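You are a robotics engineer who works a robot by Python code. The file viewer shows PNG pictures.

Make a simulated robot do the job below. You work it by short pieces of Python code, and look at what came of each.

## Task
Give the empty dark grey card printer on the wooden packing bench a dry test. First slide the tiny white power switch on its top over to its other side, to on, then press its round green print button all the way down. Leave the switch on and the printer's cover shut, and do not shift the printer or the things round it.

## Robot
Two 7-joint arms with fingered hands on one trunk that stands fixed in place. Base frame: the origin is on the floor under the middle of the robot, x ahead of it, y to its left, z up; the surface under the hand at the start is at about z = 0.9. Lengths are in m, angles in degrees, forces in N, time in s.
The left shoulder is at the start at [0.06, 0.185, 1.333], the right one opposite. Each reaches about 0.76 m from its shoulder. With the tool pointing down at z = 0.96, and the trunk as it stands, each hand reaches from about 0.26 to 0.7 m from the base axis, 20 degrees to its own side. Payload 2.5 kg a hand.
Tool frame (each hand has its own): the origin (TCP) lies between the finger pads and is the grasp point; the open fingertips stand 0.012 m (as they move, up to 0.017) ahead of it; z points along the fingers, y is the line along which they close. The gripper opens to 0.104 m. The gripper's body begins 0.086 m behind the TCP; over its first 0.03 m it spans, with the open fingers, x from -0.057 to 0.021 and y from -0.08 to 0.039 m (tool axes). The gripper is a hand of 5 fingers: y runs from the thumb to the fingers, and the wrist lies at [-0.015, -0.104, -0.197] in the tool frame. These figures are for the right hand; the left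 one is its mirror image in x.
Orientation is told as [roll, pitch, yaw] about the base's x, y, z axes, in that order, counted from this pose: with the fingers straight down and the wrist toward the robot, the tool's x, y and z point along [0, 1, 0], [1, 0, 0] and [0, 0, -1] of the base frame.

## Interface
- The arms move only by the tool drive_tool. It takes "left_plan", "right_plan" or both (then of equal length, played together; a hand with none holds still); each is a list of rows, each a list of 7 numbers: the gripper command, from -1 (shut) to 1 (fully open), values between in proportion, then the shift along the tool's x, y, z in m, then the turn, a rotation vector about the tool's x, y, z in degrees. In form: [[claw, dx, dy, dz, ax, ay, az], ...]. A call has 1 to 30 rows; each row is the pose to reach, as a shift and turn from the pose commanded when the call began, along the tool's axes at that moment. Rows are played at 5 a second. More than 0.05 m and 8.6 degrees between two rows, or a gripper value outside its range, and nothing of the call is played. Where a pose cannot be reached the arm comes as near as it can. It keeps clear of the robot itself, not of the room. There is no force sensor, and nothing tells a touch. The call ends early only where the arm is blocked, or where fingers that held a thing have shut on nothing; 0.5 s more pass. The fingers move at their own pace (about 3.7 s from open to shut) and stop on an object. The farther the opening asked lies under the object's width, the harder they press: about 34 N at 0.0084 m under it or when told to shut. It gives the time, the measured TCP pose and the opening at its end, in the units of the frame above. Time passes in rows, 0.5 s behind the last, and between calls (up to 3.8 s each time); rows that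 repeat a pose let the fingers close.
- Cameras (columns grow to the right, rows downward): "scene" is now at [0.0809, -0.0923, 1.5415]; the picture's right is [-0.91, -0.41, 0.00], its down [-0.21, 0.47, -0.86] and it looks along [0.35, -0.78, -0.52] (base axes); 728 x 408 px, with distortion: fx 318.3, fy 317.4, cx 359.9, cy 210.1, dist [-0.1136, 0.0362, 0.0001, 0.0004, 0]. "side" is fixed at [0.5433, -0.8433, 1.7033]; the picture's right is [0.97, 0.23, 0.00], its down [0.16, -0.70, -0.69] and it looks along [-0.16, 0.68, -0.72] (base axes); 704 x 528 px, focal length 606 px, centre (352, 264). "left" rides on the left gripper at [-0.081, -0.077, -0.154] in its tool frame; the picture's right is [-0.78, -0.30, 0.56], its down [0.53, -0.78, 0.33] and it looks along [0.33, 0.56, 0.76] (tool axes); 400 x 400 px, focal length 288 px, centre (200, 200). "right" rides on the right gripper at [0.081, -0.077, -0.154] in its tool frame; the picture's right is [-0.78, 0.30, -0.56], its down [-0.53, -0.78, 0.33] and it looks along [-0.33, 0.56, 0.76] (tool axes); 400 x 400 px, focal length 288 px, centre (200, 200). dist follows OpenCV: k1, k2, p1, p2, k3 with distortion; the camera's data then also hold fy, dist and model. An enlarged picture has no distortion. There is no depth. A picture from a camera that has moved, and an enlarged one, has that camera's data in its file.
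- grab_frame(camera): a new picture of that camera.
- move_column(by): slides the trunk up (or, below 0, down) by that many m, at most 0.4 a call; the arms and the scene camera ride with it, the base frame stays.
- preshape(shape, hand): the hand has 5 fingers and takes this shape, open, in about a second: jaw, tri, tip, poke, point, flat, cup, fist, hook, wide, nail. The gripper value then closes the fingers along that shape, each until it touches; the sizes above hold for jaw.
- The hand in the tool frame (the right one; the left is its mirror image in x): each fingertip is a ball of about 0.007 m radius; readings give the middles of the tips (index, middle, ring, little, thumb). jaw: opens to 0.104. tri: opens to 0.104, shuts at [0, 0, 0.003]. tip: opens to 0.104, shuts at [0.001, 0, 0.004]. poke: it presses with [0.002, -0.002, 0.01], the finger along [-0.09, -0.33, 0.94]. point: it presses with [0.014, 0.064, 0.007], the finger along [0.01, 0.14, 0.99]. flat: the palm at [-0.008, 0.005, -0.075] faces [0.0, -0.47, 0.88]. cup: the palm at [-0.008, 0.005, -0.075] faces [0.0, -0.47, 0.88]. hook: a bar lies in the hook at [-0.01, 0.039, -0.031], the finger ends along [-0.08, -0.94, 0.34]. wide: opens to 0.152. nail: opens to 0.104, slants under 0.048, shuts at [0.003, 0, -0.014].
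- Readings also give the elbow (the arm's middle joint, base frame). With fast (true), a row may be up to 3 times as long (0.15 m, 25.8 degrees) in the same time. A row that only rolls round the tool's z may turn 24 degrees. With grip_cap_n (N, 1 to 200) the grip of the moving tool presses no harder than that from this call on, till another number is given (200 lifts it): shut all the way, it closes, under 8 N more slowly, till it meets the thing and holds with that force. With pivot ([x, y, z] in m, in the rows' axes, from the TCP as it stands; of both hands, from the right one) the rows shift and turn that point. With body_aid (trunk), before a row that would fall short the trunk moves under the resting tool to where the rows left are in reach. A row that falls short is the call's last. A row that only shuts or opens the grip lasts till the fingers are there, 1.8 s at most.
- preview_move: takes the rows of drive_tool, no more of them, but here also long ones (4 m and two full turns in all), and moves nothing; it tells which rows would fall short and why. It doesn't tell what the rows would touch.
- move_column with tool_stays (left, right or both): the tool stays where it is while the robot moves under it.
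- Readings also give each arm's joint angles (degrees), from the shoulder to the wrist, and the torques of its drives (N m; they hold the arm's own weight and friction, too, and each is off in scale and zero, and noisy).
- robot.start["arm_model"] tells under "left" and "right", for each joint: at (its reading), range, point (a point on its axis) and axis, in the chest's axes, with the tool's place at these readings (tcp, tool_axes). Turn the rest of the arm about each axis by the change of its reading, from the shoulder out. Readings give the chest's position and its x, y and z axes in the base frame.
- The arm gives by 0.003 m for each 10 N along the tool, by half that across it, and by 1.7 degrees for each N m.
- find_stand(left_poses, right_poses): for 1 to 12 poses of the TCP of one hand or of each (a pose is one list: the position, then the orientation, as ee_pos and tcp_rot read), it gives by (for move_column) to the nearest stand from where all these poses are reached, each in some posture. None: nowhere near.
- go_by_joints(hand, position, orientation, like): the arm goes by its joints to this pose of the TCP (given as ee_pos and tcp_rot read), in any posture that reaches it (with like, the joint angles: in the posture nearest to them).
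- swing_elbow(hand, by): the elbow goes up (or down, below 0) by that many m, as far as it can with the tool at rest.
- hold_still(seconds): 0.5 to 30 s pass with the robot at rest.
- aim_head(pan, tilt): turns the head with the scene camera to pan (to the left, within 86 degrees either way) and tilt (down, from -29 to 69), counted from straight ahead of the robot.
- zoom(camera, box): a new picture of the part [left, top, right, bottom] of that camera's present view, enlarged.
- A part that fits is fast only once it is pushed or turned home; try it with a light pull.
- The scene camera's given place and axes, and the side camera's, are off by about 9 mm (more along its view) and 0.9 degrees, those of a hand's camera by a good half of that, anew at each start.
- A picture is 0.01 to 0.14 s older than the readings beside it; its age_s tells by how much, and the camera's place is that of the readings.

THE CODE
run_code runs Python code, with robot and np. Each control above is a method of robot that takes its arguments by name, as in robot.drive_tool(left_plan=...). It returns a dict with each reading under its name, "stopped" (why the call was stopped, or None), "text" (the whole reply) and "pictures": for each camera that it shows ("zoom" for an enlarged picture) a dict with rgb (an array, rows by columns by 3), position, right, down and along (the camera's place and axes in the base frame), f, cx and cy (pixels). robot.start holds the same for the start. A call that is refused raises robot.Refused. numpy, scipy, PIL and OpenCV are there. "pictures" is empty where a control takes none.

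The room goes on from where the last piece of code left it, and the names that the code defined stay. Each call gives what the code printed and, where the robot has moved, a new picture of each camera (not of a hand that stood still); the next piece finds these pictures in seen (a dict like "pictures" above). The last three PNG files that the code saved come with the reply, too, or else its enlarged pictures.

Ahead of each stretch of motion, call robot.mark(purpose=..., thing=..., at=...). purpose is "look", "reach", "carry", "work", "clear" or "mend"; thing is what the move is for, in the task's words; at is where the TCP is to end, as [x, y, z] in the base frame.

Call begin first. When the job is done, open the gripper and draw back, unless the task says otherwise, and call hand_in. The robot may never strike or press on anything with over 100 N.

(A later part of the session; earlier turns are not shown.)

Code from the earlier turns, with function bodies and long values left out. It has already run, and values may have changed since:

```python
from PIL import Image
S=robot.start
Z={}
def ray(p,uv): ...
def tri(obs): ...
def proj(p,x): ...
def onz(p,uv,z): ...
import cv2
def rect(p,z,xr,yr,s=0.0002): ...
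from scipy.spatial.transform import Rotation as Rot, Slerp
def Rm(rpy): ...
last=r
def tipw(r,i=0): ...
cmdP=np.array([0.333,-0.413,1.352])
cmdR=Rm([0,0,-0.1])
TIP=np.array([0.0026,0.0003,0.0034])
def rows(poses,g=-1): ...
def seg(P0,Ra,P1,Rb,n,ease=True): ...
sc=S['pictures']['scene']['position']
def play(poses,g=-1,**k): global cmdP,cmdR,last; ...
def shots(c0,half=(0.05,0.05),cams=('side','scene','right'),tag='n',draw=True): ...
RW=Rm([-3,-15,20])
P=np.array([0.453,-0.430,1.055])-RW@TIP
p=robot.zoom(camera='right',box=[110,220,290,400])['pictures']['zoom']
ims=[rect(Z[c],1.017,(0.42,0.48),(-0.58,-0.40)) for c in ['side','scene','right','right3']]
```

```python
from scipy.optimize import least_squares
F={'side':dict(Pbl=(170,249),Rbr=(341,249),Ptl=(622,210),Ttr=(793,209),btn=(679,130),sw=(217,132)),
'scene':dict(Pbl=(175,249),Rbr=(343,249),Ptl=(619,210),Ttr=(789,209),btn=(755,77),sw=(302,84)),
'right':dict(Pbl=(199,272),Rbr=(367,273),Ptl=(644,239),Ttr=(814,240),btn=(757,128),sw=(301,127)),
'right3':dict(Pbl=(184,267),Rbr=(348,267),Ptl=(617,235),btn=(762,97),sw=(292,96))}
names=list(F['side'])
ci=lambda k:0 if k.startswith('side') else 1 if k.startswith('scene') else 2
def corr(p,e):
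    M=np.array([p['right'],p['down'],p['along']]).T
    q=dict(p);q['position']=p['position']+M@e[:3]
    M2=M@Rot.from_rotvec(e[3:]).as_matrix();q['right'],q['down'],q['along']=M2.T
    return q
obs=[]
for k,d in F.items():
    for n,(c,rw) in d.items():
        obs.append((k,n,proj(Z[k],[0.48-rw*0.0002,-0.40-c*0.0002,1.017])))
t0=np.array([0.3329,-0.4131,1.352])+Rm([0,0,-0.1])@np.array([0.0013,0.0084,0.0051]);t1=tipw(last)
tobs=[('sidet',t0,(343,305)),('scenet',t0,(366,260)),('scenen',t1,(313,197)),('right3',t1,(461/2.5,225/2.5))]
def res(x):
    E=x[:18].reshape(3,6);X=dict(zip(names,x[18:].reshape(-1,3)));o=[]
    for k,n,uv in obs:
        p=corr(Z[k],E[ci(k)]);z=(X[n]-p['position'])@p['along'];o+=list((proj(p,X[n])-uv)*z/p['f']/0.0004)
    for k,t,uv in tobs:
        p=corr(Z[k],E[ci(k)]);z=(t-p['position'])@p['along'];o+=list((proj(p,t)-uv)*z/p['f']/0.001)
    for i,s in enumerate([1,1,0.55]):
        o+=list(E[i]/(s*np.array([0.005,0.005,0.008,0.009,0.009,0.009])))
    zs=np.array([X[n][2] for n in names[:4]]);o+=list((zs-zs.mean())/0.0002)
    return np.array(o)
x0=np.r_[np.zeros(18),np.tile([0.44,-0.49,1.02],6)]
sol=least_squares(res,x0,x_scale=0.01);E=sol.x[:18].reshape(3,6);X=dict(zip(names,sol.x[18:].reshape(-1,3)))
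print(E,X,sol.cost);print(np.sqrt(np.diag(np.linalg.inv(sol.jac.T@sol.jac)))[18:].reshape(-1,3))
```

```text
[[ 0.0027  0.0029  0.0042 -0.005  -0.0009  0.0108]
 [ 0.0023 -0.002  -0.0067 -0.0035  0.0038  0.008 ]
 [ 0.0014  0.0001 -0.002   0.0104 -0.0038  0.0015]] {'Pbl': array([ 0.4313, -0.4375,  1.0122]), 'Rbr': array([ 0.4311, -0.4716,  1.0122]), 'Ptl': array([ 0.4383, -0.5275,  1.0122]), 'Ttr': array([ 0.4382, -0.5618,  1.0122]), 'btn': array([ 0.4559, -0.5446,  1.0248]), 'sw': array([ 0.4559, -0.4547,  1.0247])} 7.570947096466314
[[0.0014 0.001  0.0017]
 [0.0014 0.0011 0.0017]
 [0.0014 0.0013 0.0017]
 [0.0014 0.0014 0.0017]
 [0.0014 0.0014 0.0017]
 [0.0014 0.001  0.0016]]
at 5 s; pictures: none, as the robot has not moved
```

```python
TIP=np.array([0.0019,-0.0012,0.003])
P=np.array([0.4555,-0.4345,1.0228])-RW@TIP
robot.mark(purpose='reach',thing='white power switch',at=P.tolist())
r=play(seg(cmdP,cmdR,P,RW,5))
shots([0.453,-0.45,1.025],half=(0.04,0.04))
```

```text
stopped None t 6.0 cmd [ 0.4564 -0.436   1.0261] pos [0.4565, -0.4372, 1.0235] [-2.9, -15.1, 20.0] tip [0.0019, -0.0014, 0.0029] [ 0.4554 -0.4358  1.0202]
[4.1, 40.8, 27.5, 82.2, 70.7, -66.9, -50.1] [4.74, 8.54, 2.89, 4.09, 0.65, 0.79, 0.07] [0.0002, 0.0008, 1.3326]
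side [321, 374, 384, 437] tip px [393.6029 208.1894] 45.51514205144653
scene [250, 281, 288, 319] tip px [323.5251 267.4136] 33.81916751318612
right [149, 210, 274, 335] tip px [145.1503 151.7311] 34.36636898123973
at 6 s; pictures: scene, right, side, z_side.png, z_scene.png, z_right.png
```

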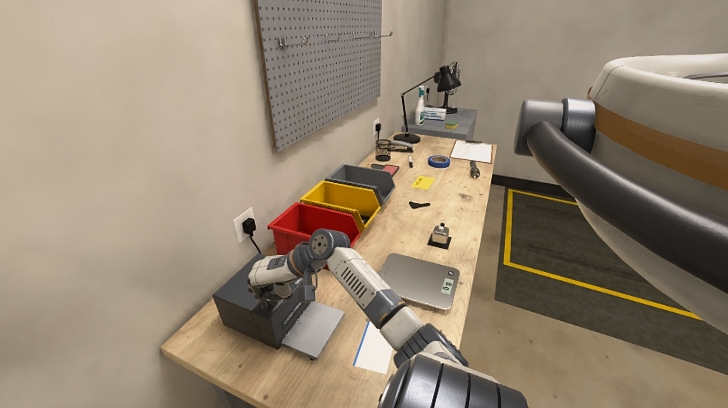

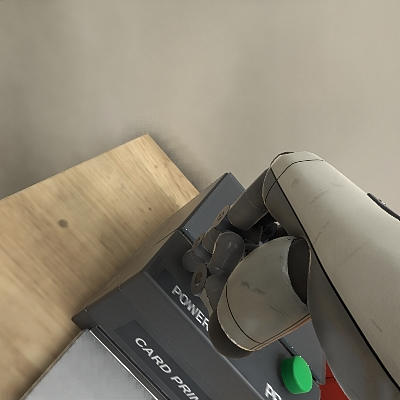

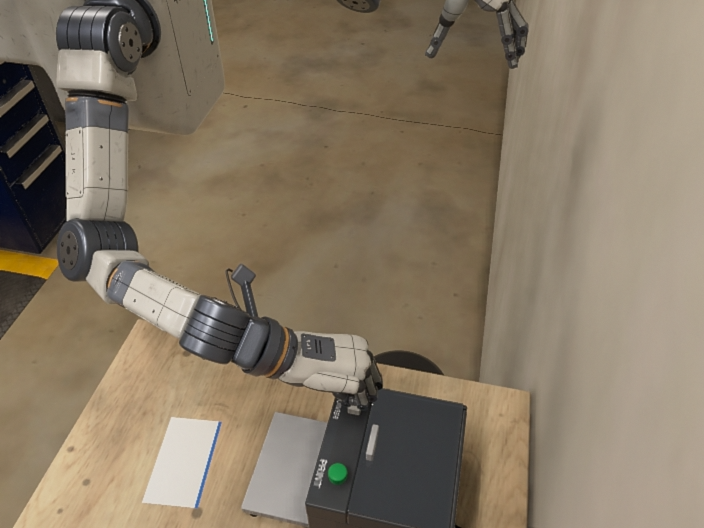

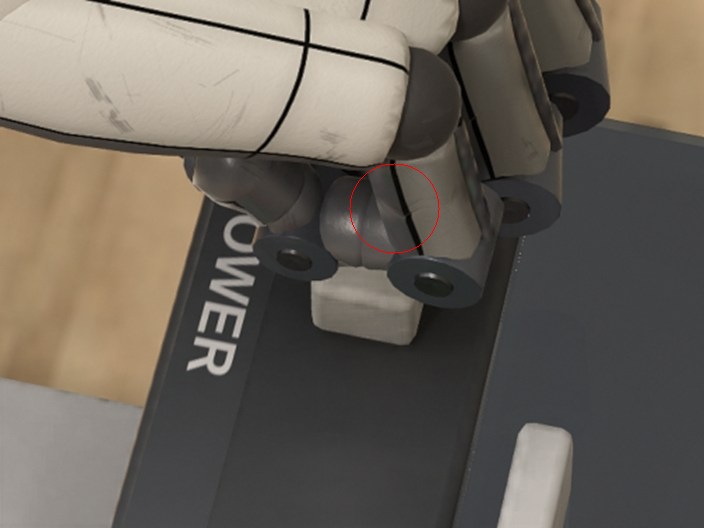

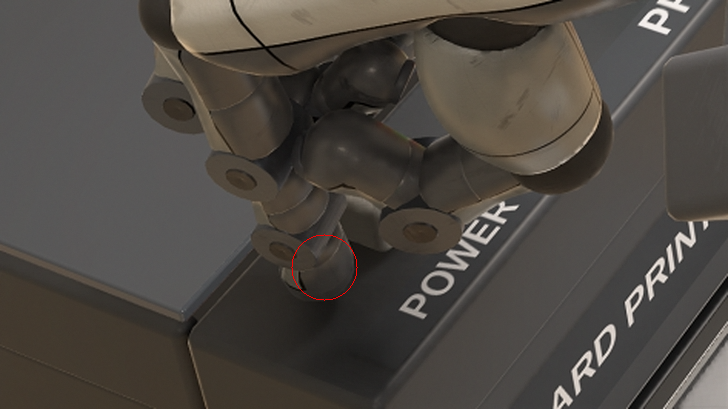

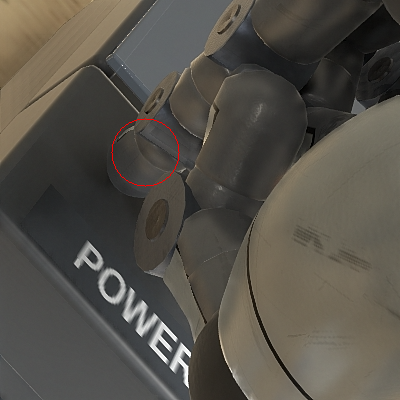

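```python
def tcp_now():
    p=robot.grab_frame(camera='right')['pictures']['right']
    p0=S['pictures']['right'];Ra=Rm(S['right_tcp_rot'])
    off=Ra.T@(p0['position']-np.array(S['right_ee_pos']))
    M0=Ra.T@np.array([p0['right'],p0['down'],p0['along']]).T
    R=np.array([p['right'],p['down'],p['along']]).T@M0.T
    P=p['position']-R@off
    return P,P+R@np.array(last['right_fingertips'][0])
print(tcp_now())
P=np.array([0.4555,-0.4455,1.0228])-RW@TIP
robot.mark(purpose='work',thing='white power switch',at=P.tolist())
r=play(seg(cmdP,cmdR,P,RW,5))
print(tcp_now())
shots([0.453,-0.45,1.025],half=(0.04,0.04))
```

```text
(array([ 0.4571, -0.4368,  1.0218]), array([ 0.456 , -0.4353,  1.0185]))
stopped None t 7.5 cmd [ 0.4564 -0.447   1.0261] pos [0.4564, -0.4483, 1.0265] [-2.9, -15.0, 20.0] tip [0.0027, 0.0017, 0.0026] [ 0.4577 -0.4451  1.0243]
[5.1, 41.9, 27.8, 79.7, 71.8, -67.4, -51.9] [5.85, 9.5, 2.62, 4.13, 0.53, 0.96, 0.09] [0.0002, 0.0009, 1.3326]
(array([ 0.4564, -0.4468,  1.0233]), array([ 0.4578, -0.4436,  1.0211]))
side [321, 374, 384, 437] tip px [395.3711 249.3797] 46.08152227292139
scene [250, 281, 288, 319] tip px [340.3214 218.1485] 33.505512231423296
right [138, 199, 263, 324] tip px [192.1987 170.8449] 34.19022798137785
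at 7 s; pictures: scene, right, side, z_side.png, z_scene.png, z_right.png
```

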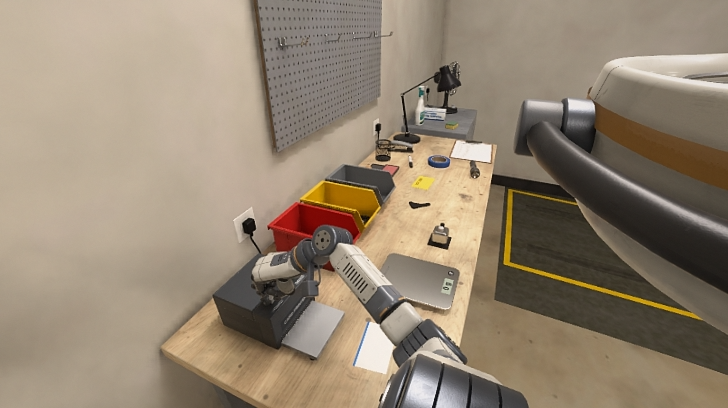

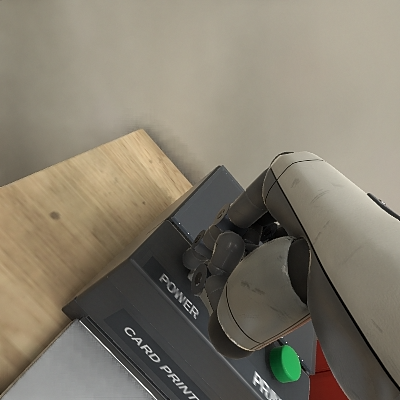

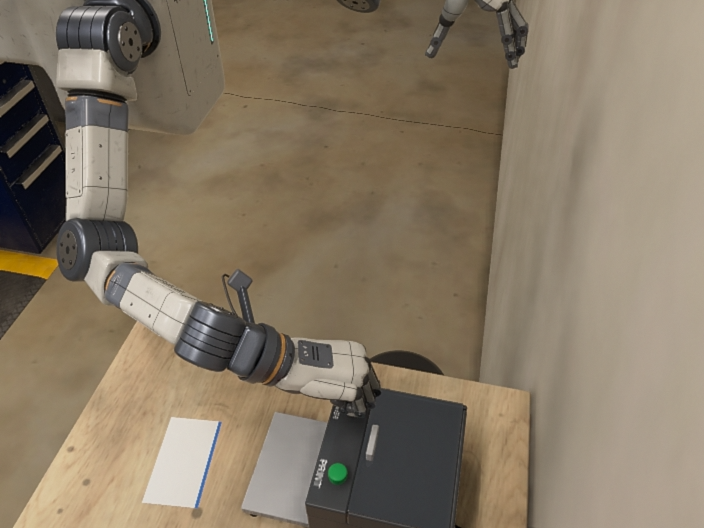

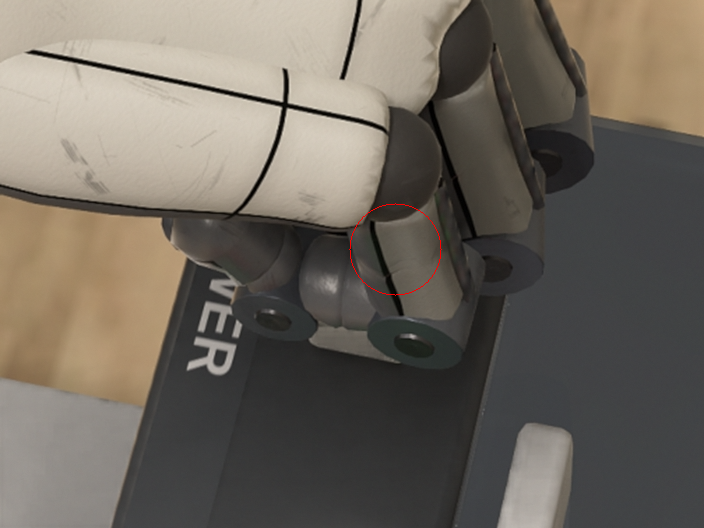

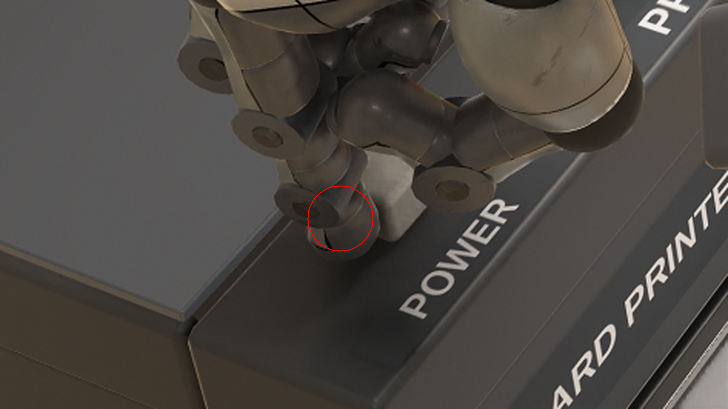

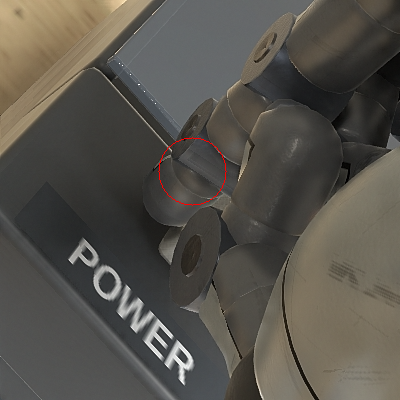

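```python
P=np.array([0.4545,-0.4535,1.0228])-RW@TIP
robot.mark(purpose='work',thing='white power switch',at=P.tolist())
r=play(seg(cmdP,cmdR,P,RW,4))
print(tcp_now())
shots([0.453,-0.45,1.025],half=(0.04,0.04),draw=False)
ims=[rect(corr(Z[c],E[ci(c)]),1.0122,(0.42,0.48),(-0.52,-0.40),s=0.00015) for c in ['scene','scenen','rightn']]
Image.fromarray(np.vstack(ims)).save('r.png')
```

```text
stopped None t 8.8 cmd [ 0.4554 -0.455   1.0261] pos [0.4556, -0.4569, 1.0247] [-3.2, -15.1, 20.0] tip [0.0018, 0.0012, 0.0023] [ 0.4567 -0.4547  1.0227]
[5.9, 42.6, 27.9, 77.4, 72.6, -67.6, -53.6] [5.11, 8.78, 2.89, 4.42, 0.46, 0.84, 0.12] [-0.0, 0.001, 1.3326]
(array([ 0.4566, -0.4566,  1.0234]), array([ 0.4577, -0.4544,  1.0214]))
at 9 s; pictures: scene, right, side, z_scene.png, z_right.png, r.png
```

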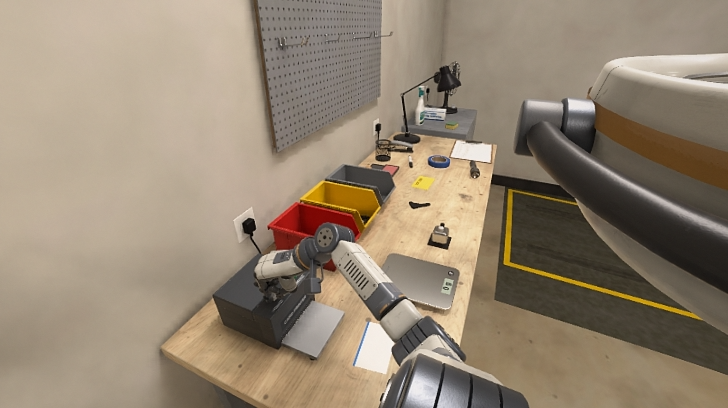

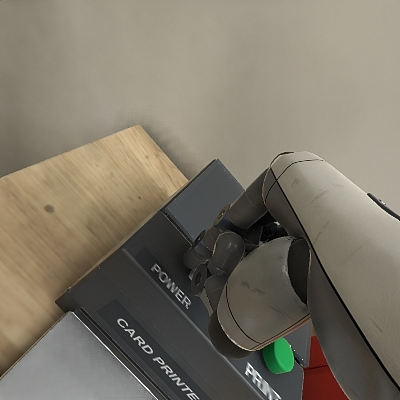

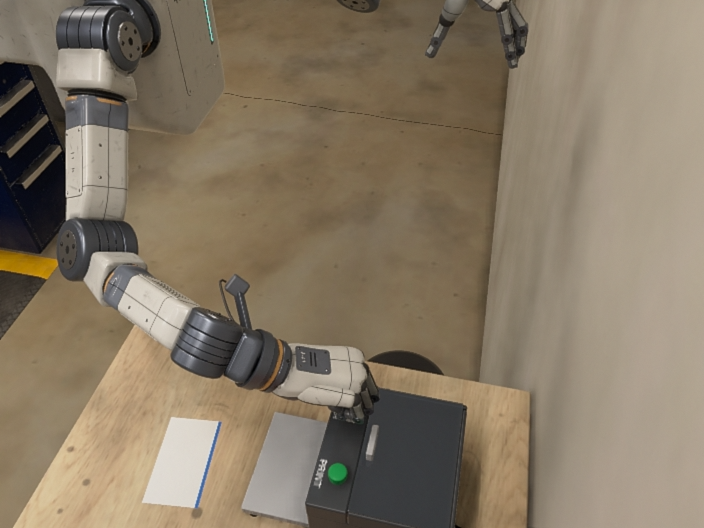

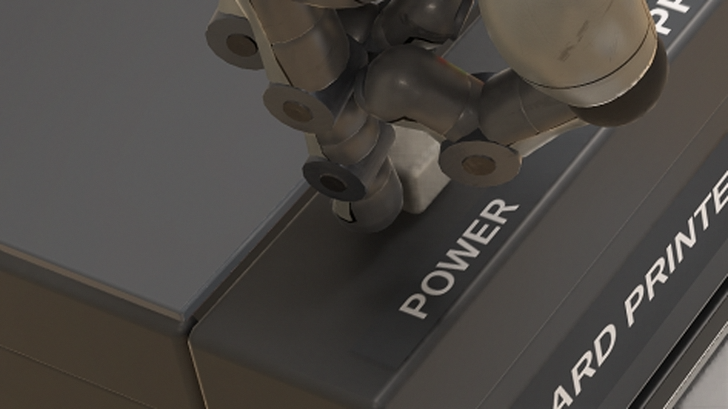

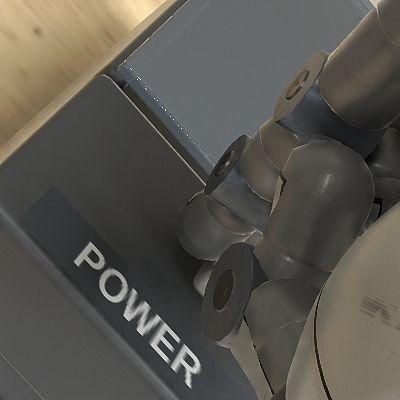

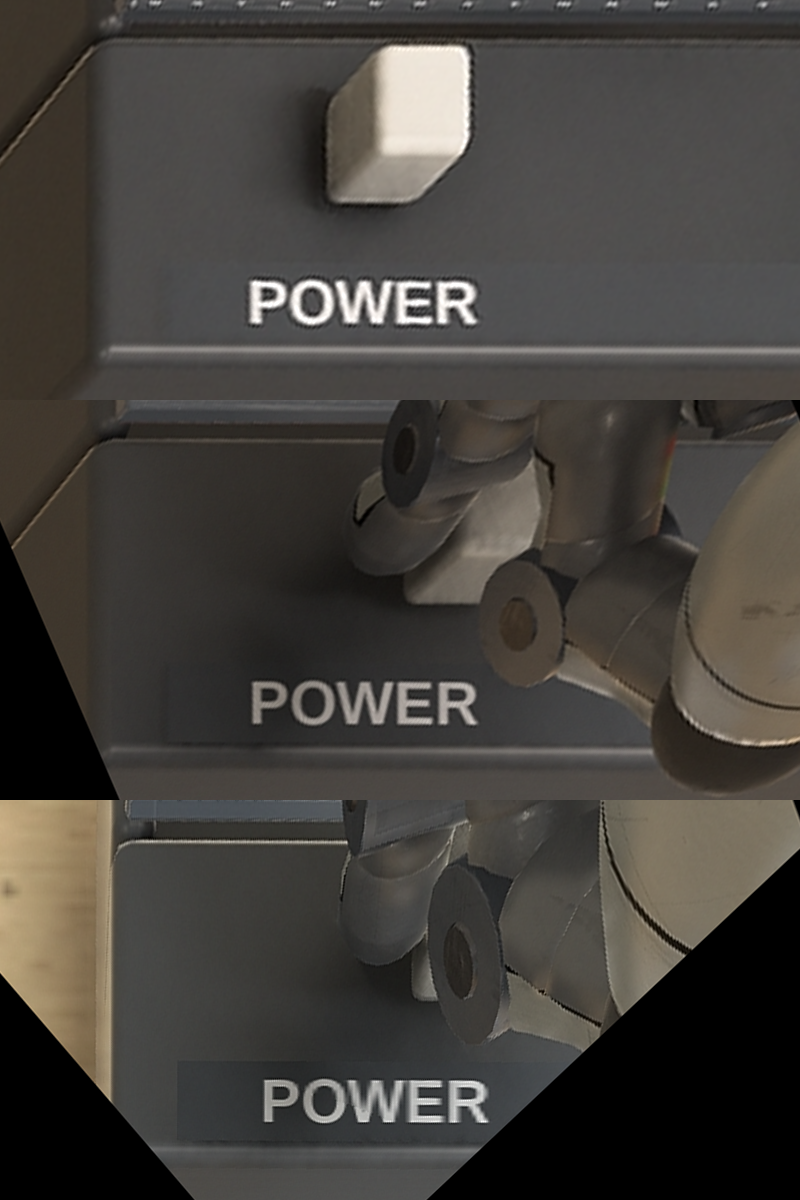

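```python
Z['scenep']=Z['scenen']
P=np.array([0.4540,-0.4575,1.0228])-RW@TIP
robot.mark(purpose='work',thing='white power switch',at=P.tolist())
r=play(seg(cmdP,cmdR,P,RW,3))
shots([0.453,-0.45,1.025],half=(0.04,0.04),draw=False)
ims=[rect(corr(Z[c],E[ci(c)]),1.0122,(0.42,0.48),(-0.52,-0.40),s=0.00015) for c in ['scenep','scenen','rightn']]
Image.fromarray(np.vstack(ims)).save('r.png')
```

```text
stopped None t 9.9 cmd [ 0.4549 -0.459   1.0261] pos [0.456, -0.4595, 1.0252] [-3.0, -15.1, 19.9] tip [0.0018, 0.0012, 0.0023] [ 0.4571 -0.4573  1.0232]
[6.3, 42.9, 28.0, 76.4, 73.0, -67.8, -54.3] [5.0, 10.03, 3.25, 3.73, 0.2, 0.95, 0.0] [0.0003, 0.0011, 1.3326]
at 10 s; pictures: scene, right, side, z_scene.png, z_right.png, r.png
```

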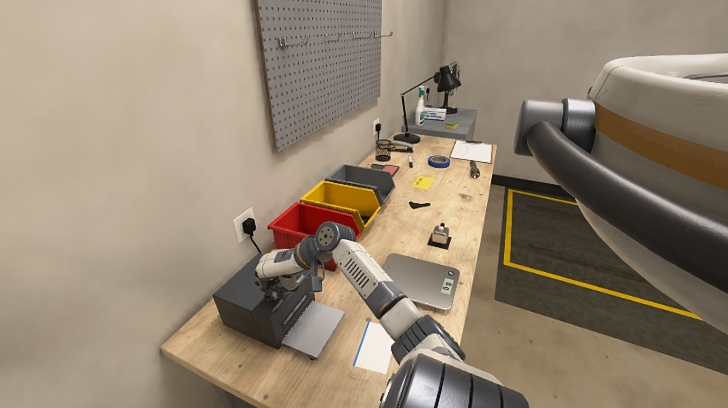

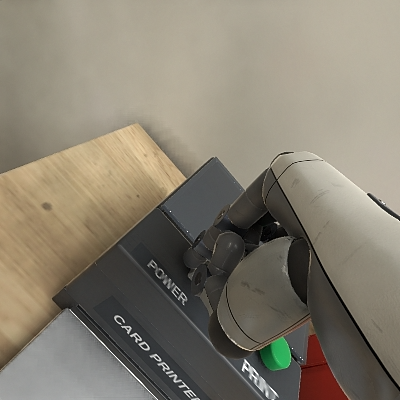

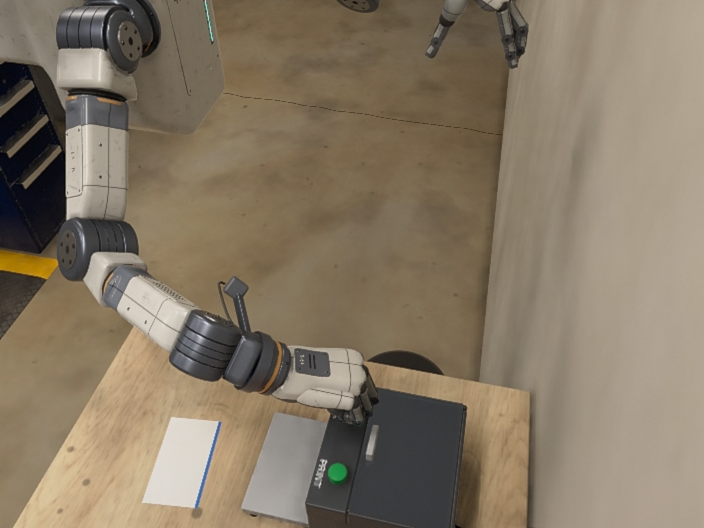

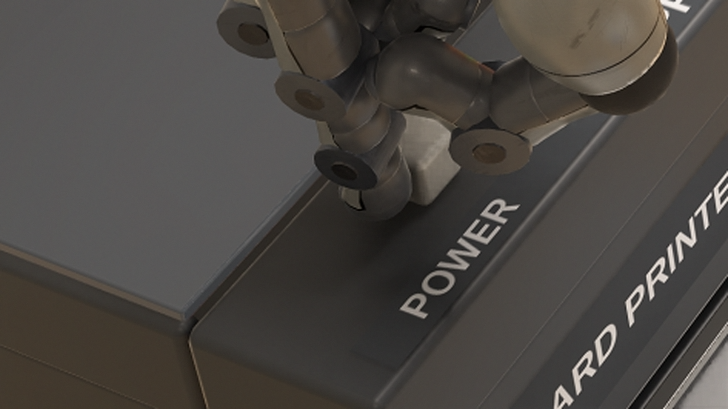

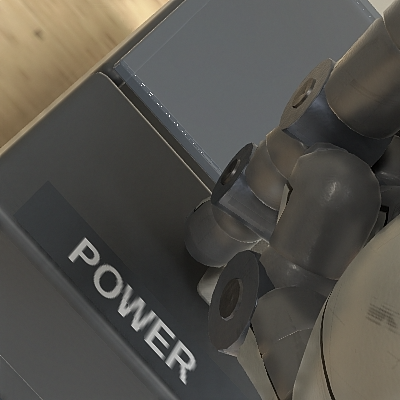

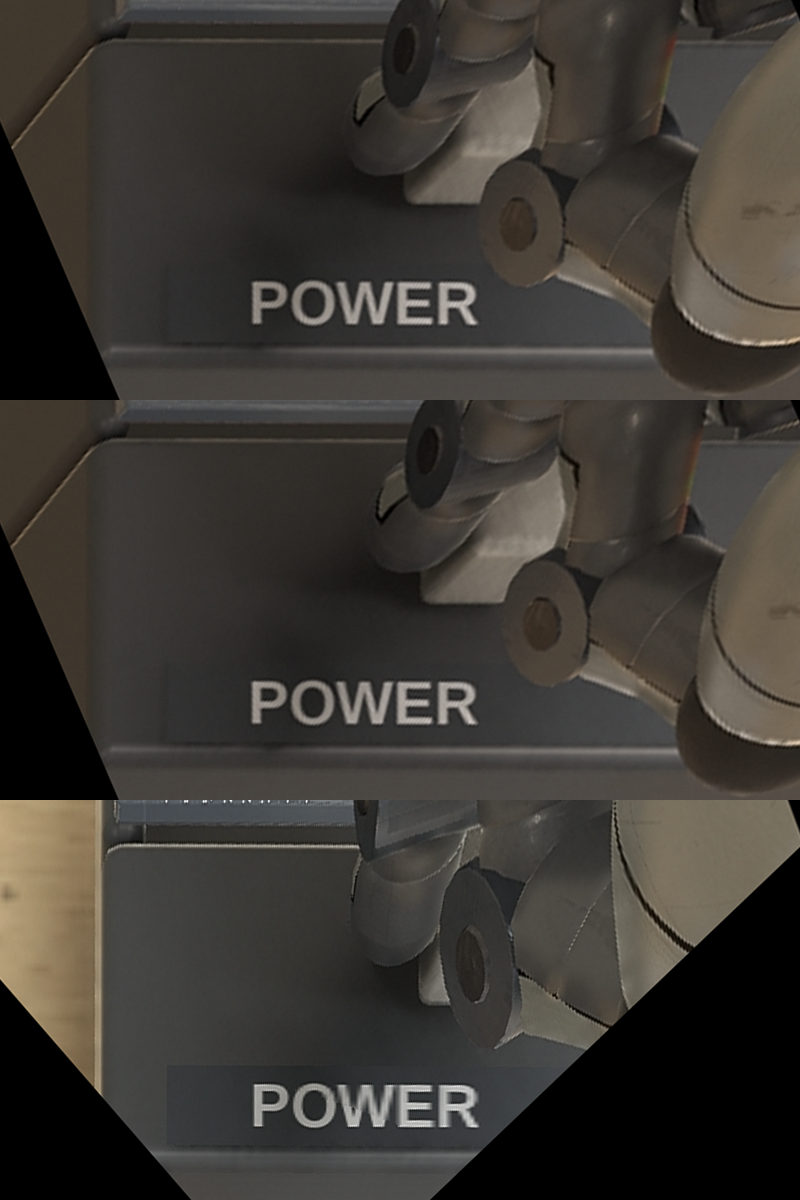

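```python
Z['scenep']=Z['scenen']
P=np.array([0.4540,-0.4595,1.0228])-RW@TIP
robot.mark(purpose='work',thing='white power switch',at=P.tolist())
r=play(seg(cmdP,cmdR,P,RW,2))
shots([0.453,-0.45,1.025],half=(0.04,0.04),draw=False)
ims=[rect(corr(Z[c],E[ci(c)]),1.0122,(0.42,0.48),(-0.52,-0.40),s=0.00015) for c in ['scenep','scenen','rightn']]
Image.fromarray(np.vstack(ims)).save('r.png')
```

```text
stopped None t 10.5 cmd [ 0.4549 -0.461   1.0261] pos [0.4557, -0.4597, 1.0257] [-2.9, -15.1, 20.0] tip [0.0025, -0.001, 0.0033] [ 0.4548 -0.4575  1.0221]
[6.3, 43.0, 28.1, 76.3, 73.3, -68.0, -54.4] [5.41, 11.61, 3.86, 3.15, -0.27, 1.21, -0.13] [-0.0003, 0.0006, 1.3333]
at 10 s; pictures: scene, side, z_scene.png, z_right.png, r.png
```

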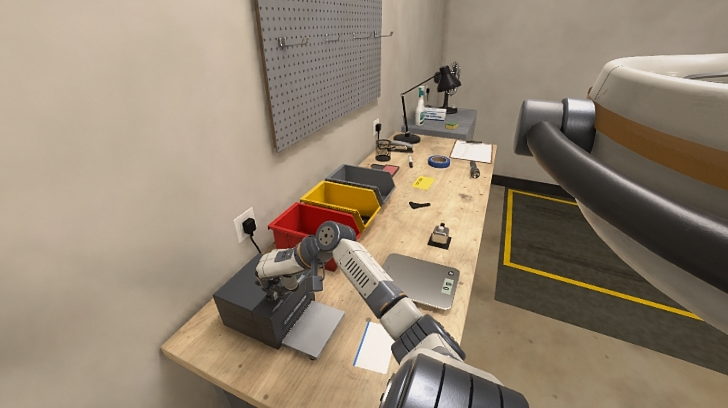

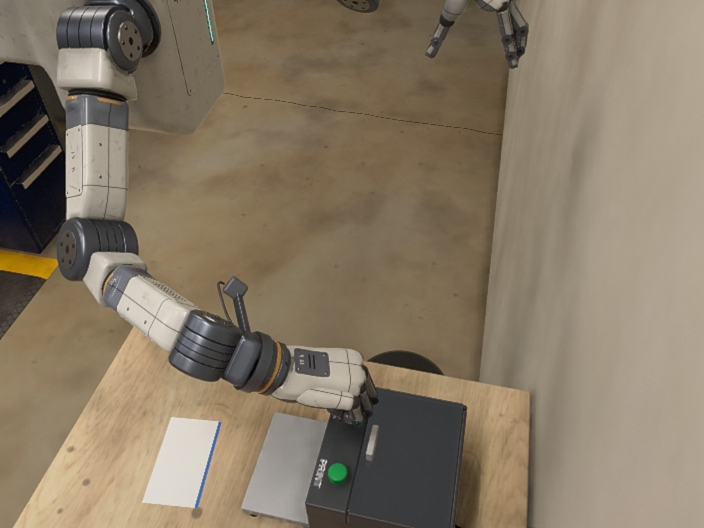

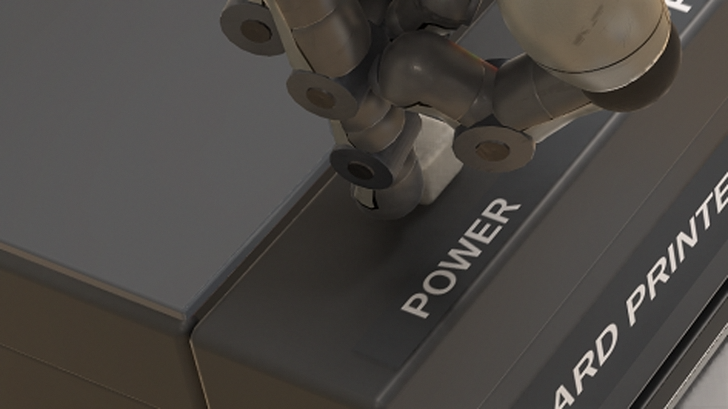

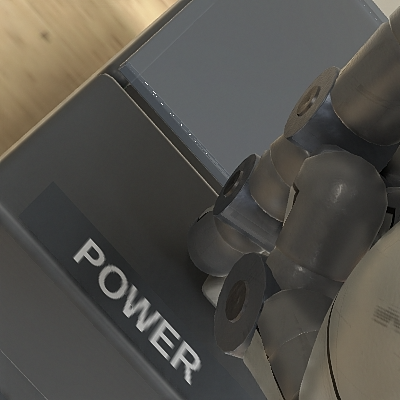

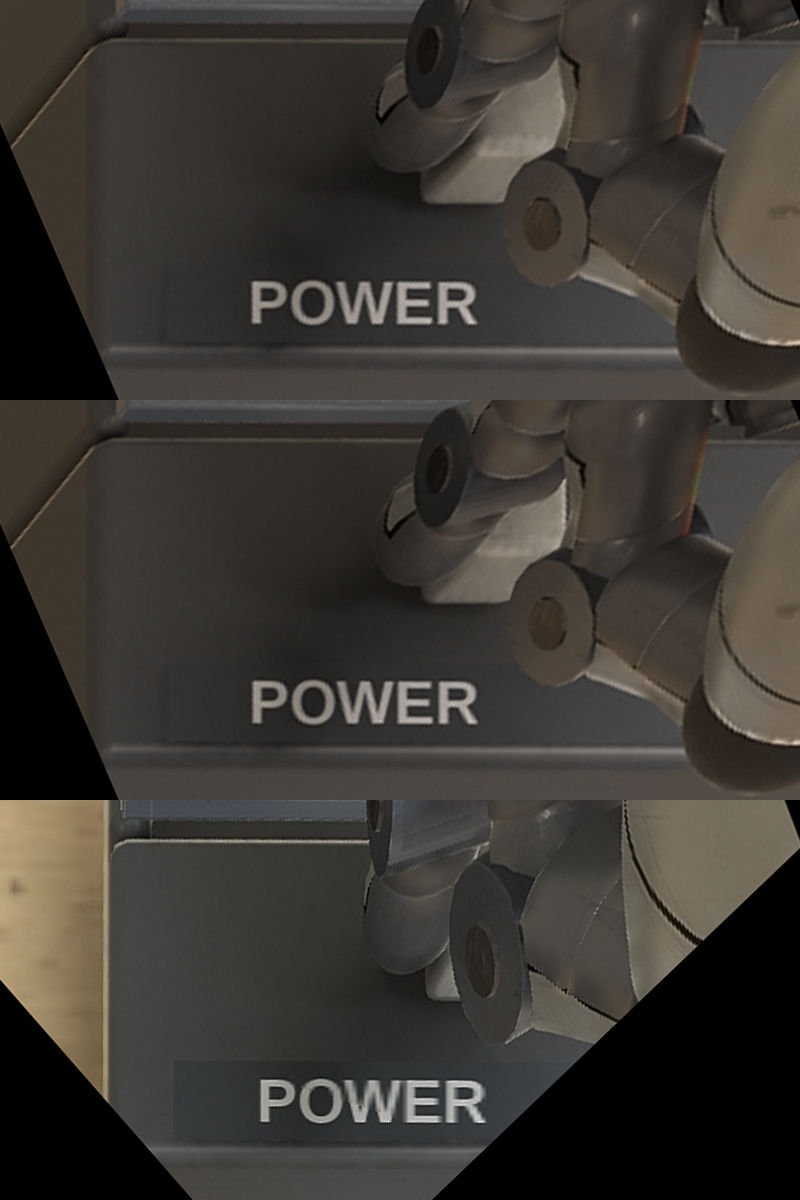

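```python
way=[[0.4545,-0.4555,1.0235],[0.455,-0.4525,1.030],[0.455,-0.4535,1.042],[0.455,-0.466,1.052],[0.455,-0.488,1.056],[0.455,-0.512,1.056],[0.455,-0.532,1.053],[0.455,-0.5415,1.047],[0.455,-0.5438,1.042]]
poses=[(np.array(w)-RW@TIP,RW) for w in way]
print(robot.preview_move(right_plan=rows(poses+[(poses[-1][0]-[0,0,0.025],RW)]))['text'])
robot.mark(purpose='reach',thing='green print button',at=poses[-1][0].tolist())
r=play(poses)
shots([0.455,-0.525,1.025],half=(0.07,0.07),draw=False)
```

```text
every row is in reach
right fingertips at the last pose, as now bent (base frame): [[0.455, -0.544, 1.017], [0.443, -0.558, 1.065], [0.444, -0.574, 1.073], [0.444, -0.586, 1.08], [0.44, -0.543, 1.059]]
stopped None t 12.6 cmd [ 0.4559 -0.5453  1.0453] pos [0.4557, -0.5454, 1.044] [-2.9, -15.1, 19.8] tip [0.0028, -0.0001, 0.0029] [ 0.4555 -0.5427  1.041 ]
[25.4, 53.1, 22.6, 45.3, 78.0, -73.2, -72.5] [5.56, 9.37, 2.01, 4.53, 0.79, 0.52, 0.17] [0.0001, 0.0009, 1.3328]
at 13 s; pictures: scene, right, side, z_side.png, z_scene.png, z_right.png
```

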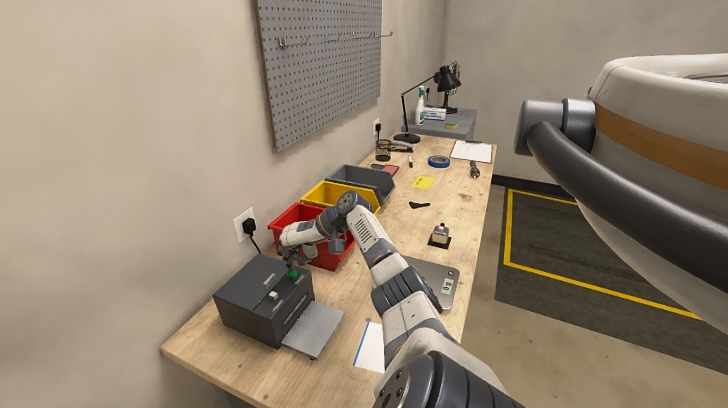

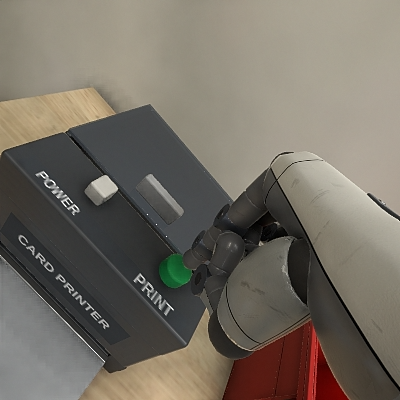

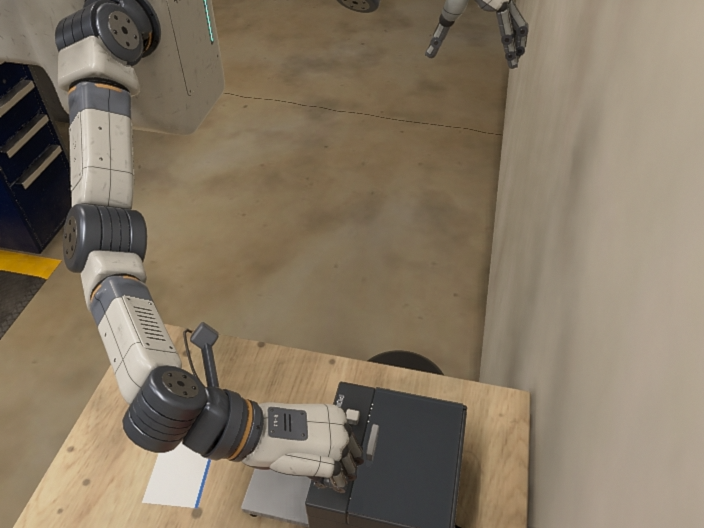

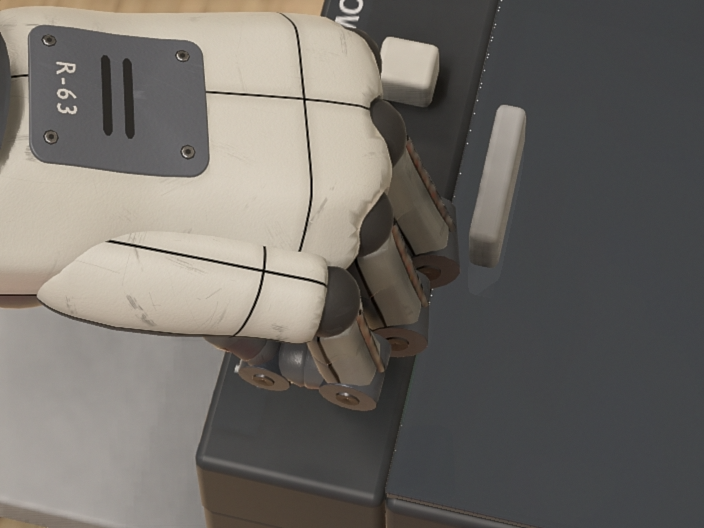

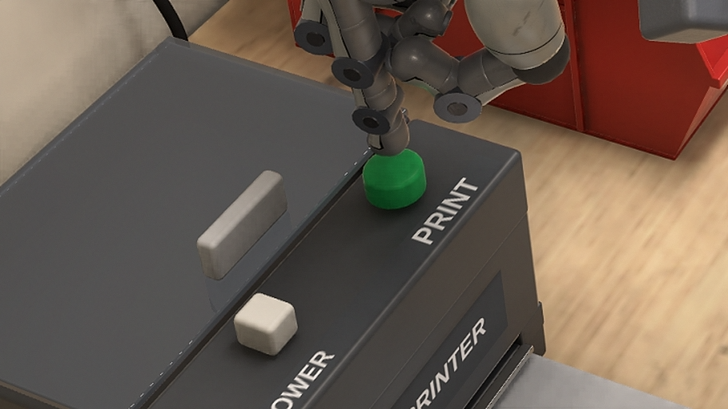

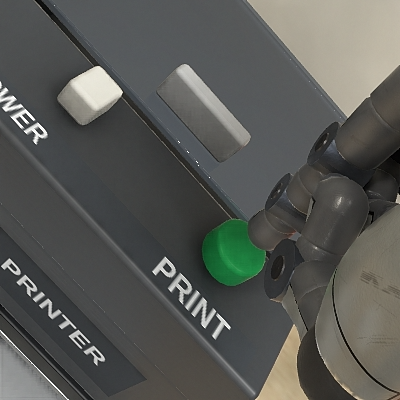

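```python
shots([0.455,-0.545,1.025],half=(0.035,0.035),draw=False,cams=('scene','right'),tag='b0')
P=np.array([0.4555,-0.5445,1.0240])-RW@TIP
robot.mark(purpose='work',thing='green print button',at=P.tolist())
r=play(seg(cmdP,cmdR,P,RW,6))
shots([0.455,-0.545,1.025],half=(0.035,0.035),draw=False,cams=('scene','right'),tag='b1')
Image.fromarray(np.vstack([Z['sceneb0']['rgb'],Z['sceneb1']['rgb']])).save('z_scene.png')
```

```text
stopped None t 14.1 cmd [ 0.4564 -0.546   1.0273] pos [0.4553, -0.5457, 1.0313] [-2.9, -15.3, 19.9] tip [0.0016, -0.0002, 0.003] [ 0.4554 -0.5441  1.0283]
[26.6, 52.3, 22.2, 41.7, 78.1, -72.2, -75.7] [4.31, 8.66, 0.64, 2.51, -0.23, 0.58, -0.09] [-0.0, 0.0002, 1.3328]
at 14 s; pictures: scene, right, side, z_right.png, z_scene.png
```

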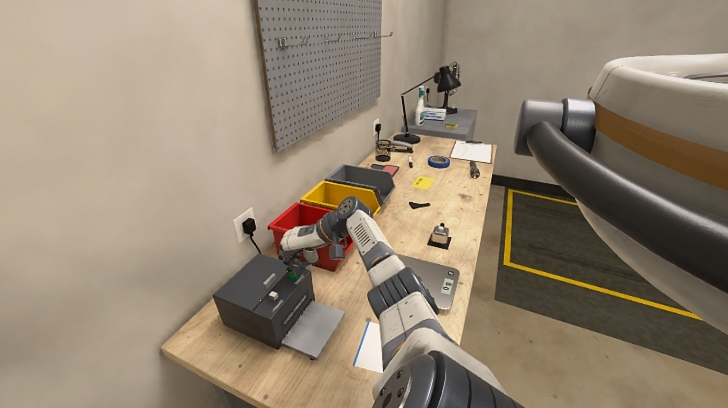

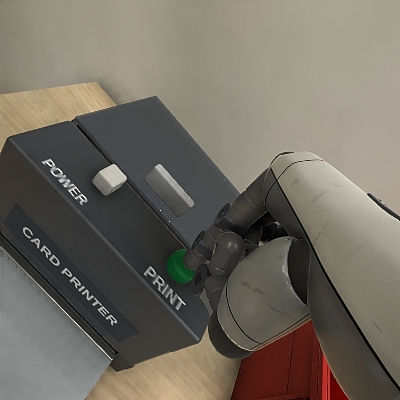

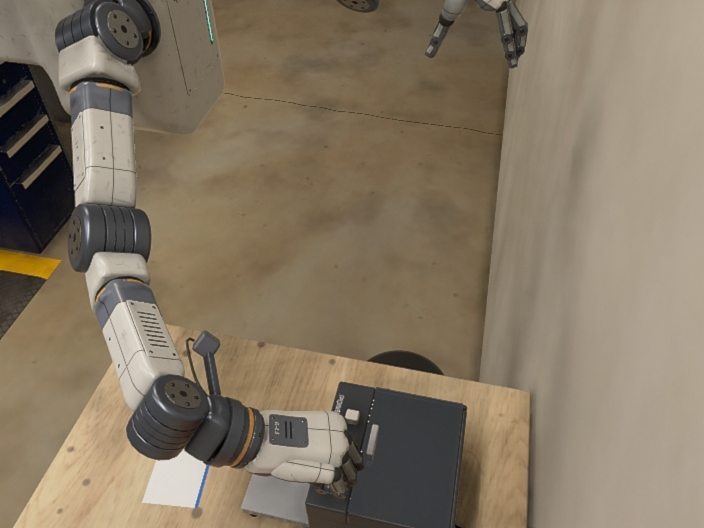

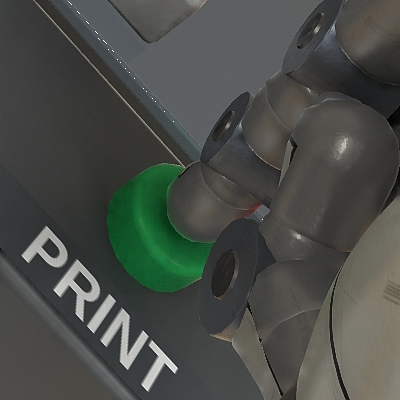

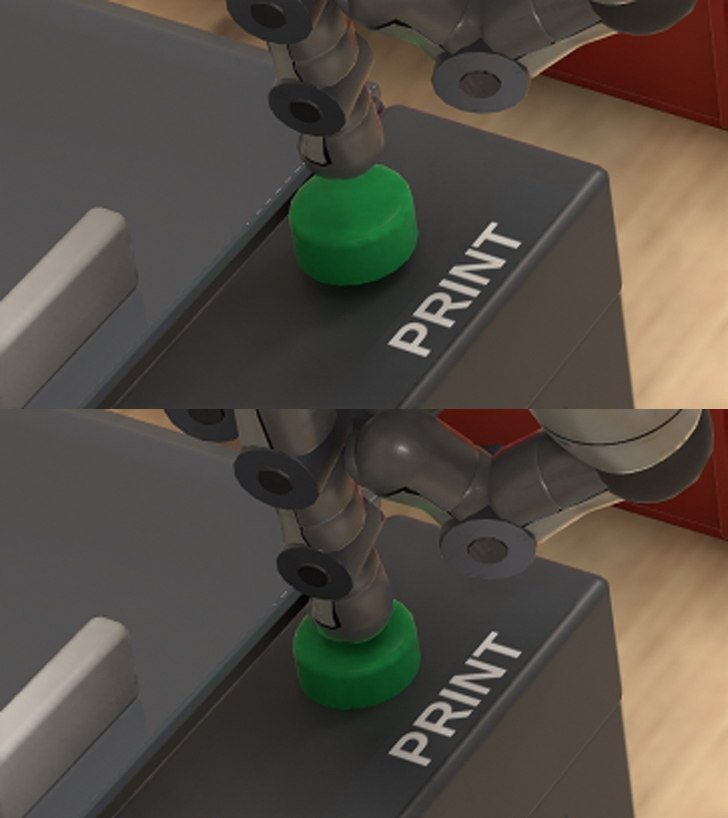

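```python
P=np.array([0.4555,-0.5445,1.0205])-RW@TIP
robot.mark(purpose='work',thing='green print button',at=P.tolist())
r=play(seg(cmdP,cmdR,P,RW,2))
shots([0.455,-0.545,1.025],half=(0.035,0.035),draw=False,cams=('scene','right'),tag='b2')
Image.fromarray(np.vstack([Z['sceneb1']['rgb'],Z['sceneb2']['rgb']])).save('z_scene.png')
for t in ['b0','b1','b2']:
    a=Z['scene'+t]['rgb'].astype(int);m=(a[...,1]-a[...,0]>25)
    ys,xs=np.nonzero(m);w=(a[215:365,380:530].min(-1)>130);wy,wx=np.nonzero(w)
    print(t,xs.min(),xs.max(),ys.min(),ys.max(),[np.nonzero(m[:,c])[0][[0,-1]].tolist() for c in (300,400,410)],wx.mean(),wy.mean())
```

```text
stopped None t 14.9 cmd [ 0.4564 -0.546   1.0238] pos [0.4558, -0.5456, 1.0311] [-3.2, -15.8, 19.9] tip [0.0022, -0.0014, 0.0025] [ 0.4545 -0.5439  1.0282]
[26.6, 52.2, 22.3, 41.5, 78.3, -71.9, -76.1] [1.32, 6.8, -0.15, 1.49, -0.97, 0.26, -0.07] [-0.0013, 0.0009, 1.3333]
b0 289 417 164 285 [[188, 266], [176, 266], [190, 255]] 72.9192546583851 76.94099378881988
b1 293 420 190 300 [[216, 272], [194, 283], [204, 274]] 74.51088850174216 76.0383275261324
b2 293 419 192 300 [[216, 274], [195, 282], [205, 273]] 74.34744268077601 76.03350970017637
at 15 s; pictures: scene, side, z_right.png, z_scene.png
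```

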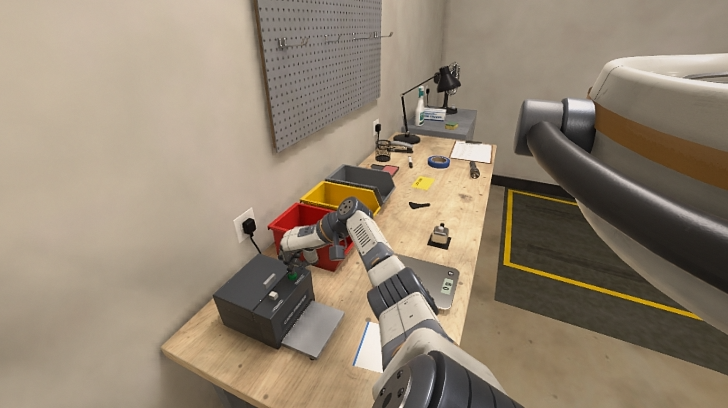

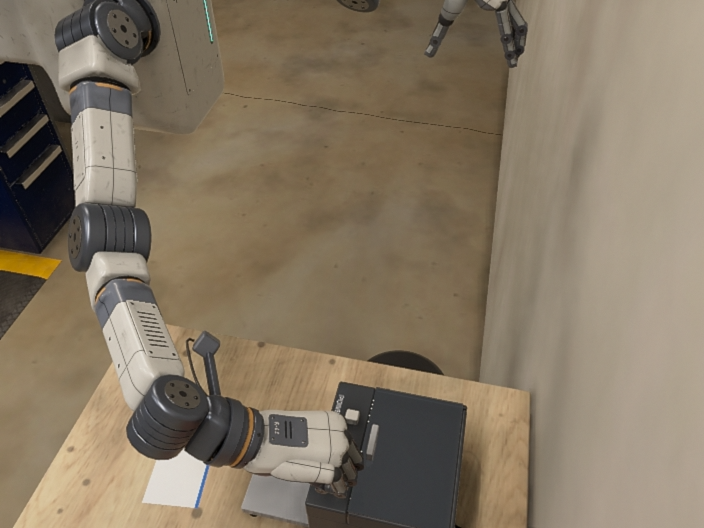

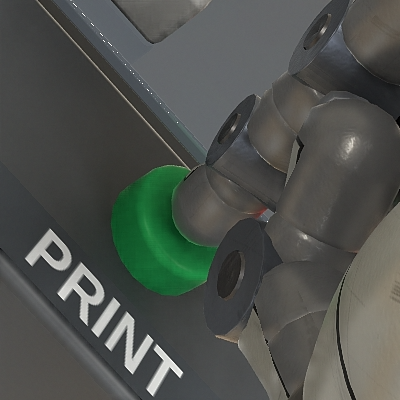

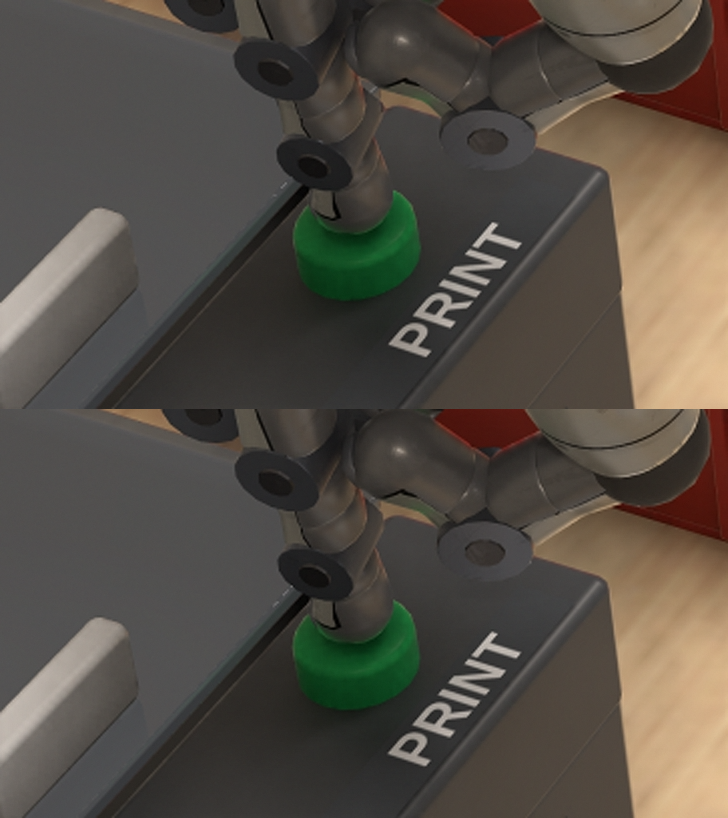

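```python
way=[[0.4555,-0.5445,1.029],[0.4555,-0.5445,1.045],[0.453,-0.542,1.072],[0.443,-0.531,1.105],[0.424,-0.510,1.138],[0.400,-0.485,1.165],[0.380,-0.463,1.185],[0.368,-0.450,1.196],[0.365,-0.446,1.2]]
poses=[(np.array(w)-RW@TIP,RW) for w in way]
pl=rows(poses)
for i in range(2,len(pl)):pl[i][0]=1
robot.mark(purpose='clear',thing='card printer',at=poses[-1][0].tolist())
r=robot.drive_tool(right_plan=pl);last=r;cmdP,cmdR=poses[-1]
print(r['stopped'],r['right_ee_pos'])
ims=[]
for c,b in [('side',[290,370,420,500]),('scene',[240,250,320,330])]:
    p=robot.zoom(camera=c,box=b)['pictures']['zoom']
    Image.fromarray(np.vstack([Z[c]['rgb'],p['rgb']])).save(f'z_{c}.png')
    ims+=[rect(corr(q,E[ci(c)]),1.0122,(0.42,0.48),(-0.6,-0.40)) for q in (Z[c],p)]
Image.fromarray(np.vstack(ims)).save('r.png')
```

```text
None [0.3665, -0.4487, 1.2012]
at 17 s; pictures: scene, right, side, z_side.png, z_scene.png, r.png
```

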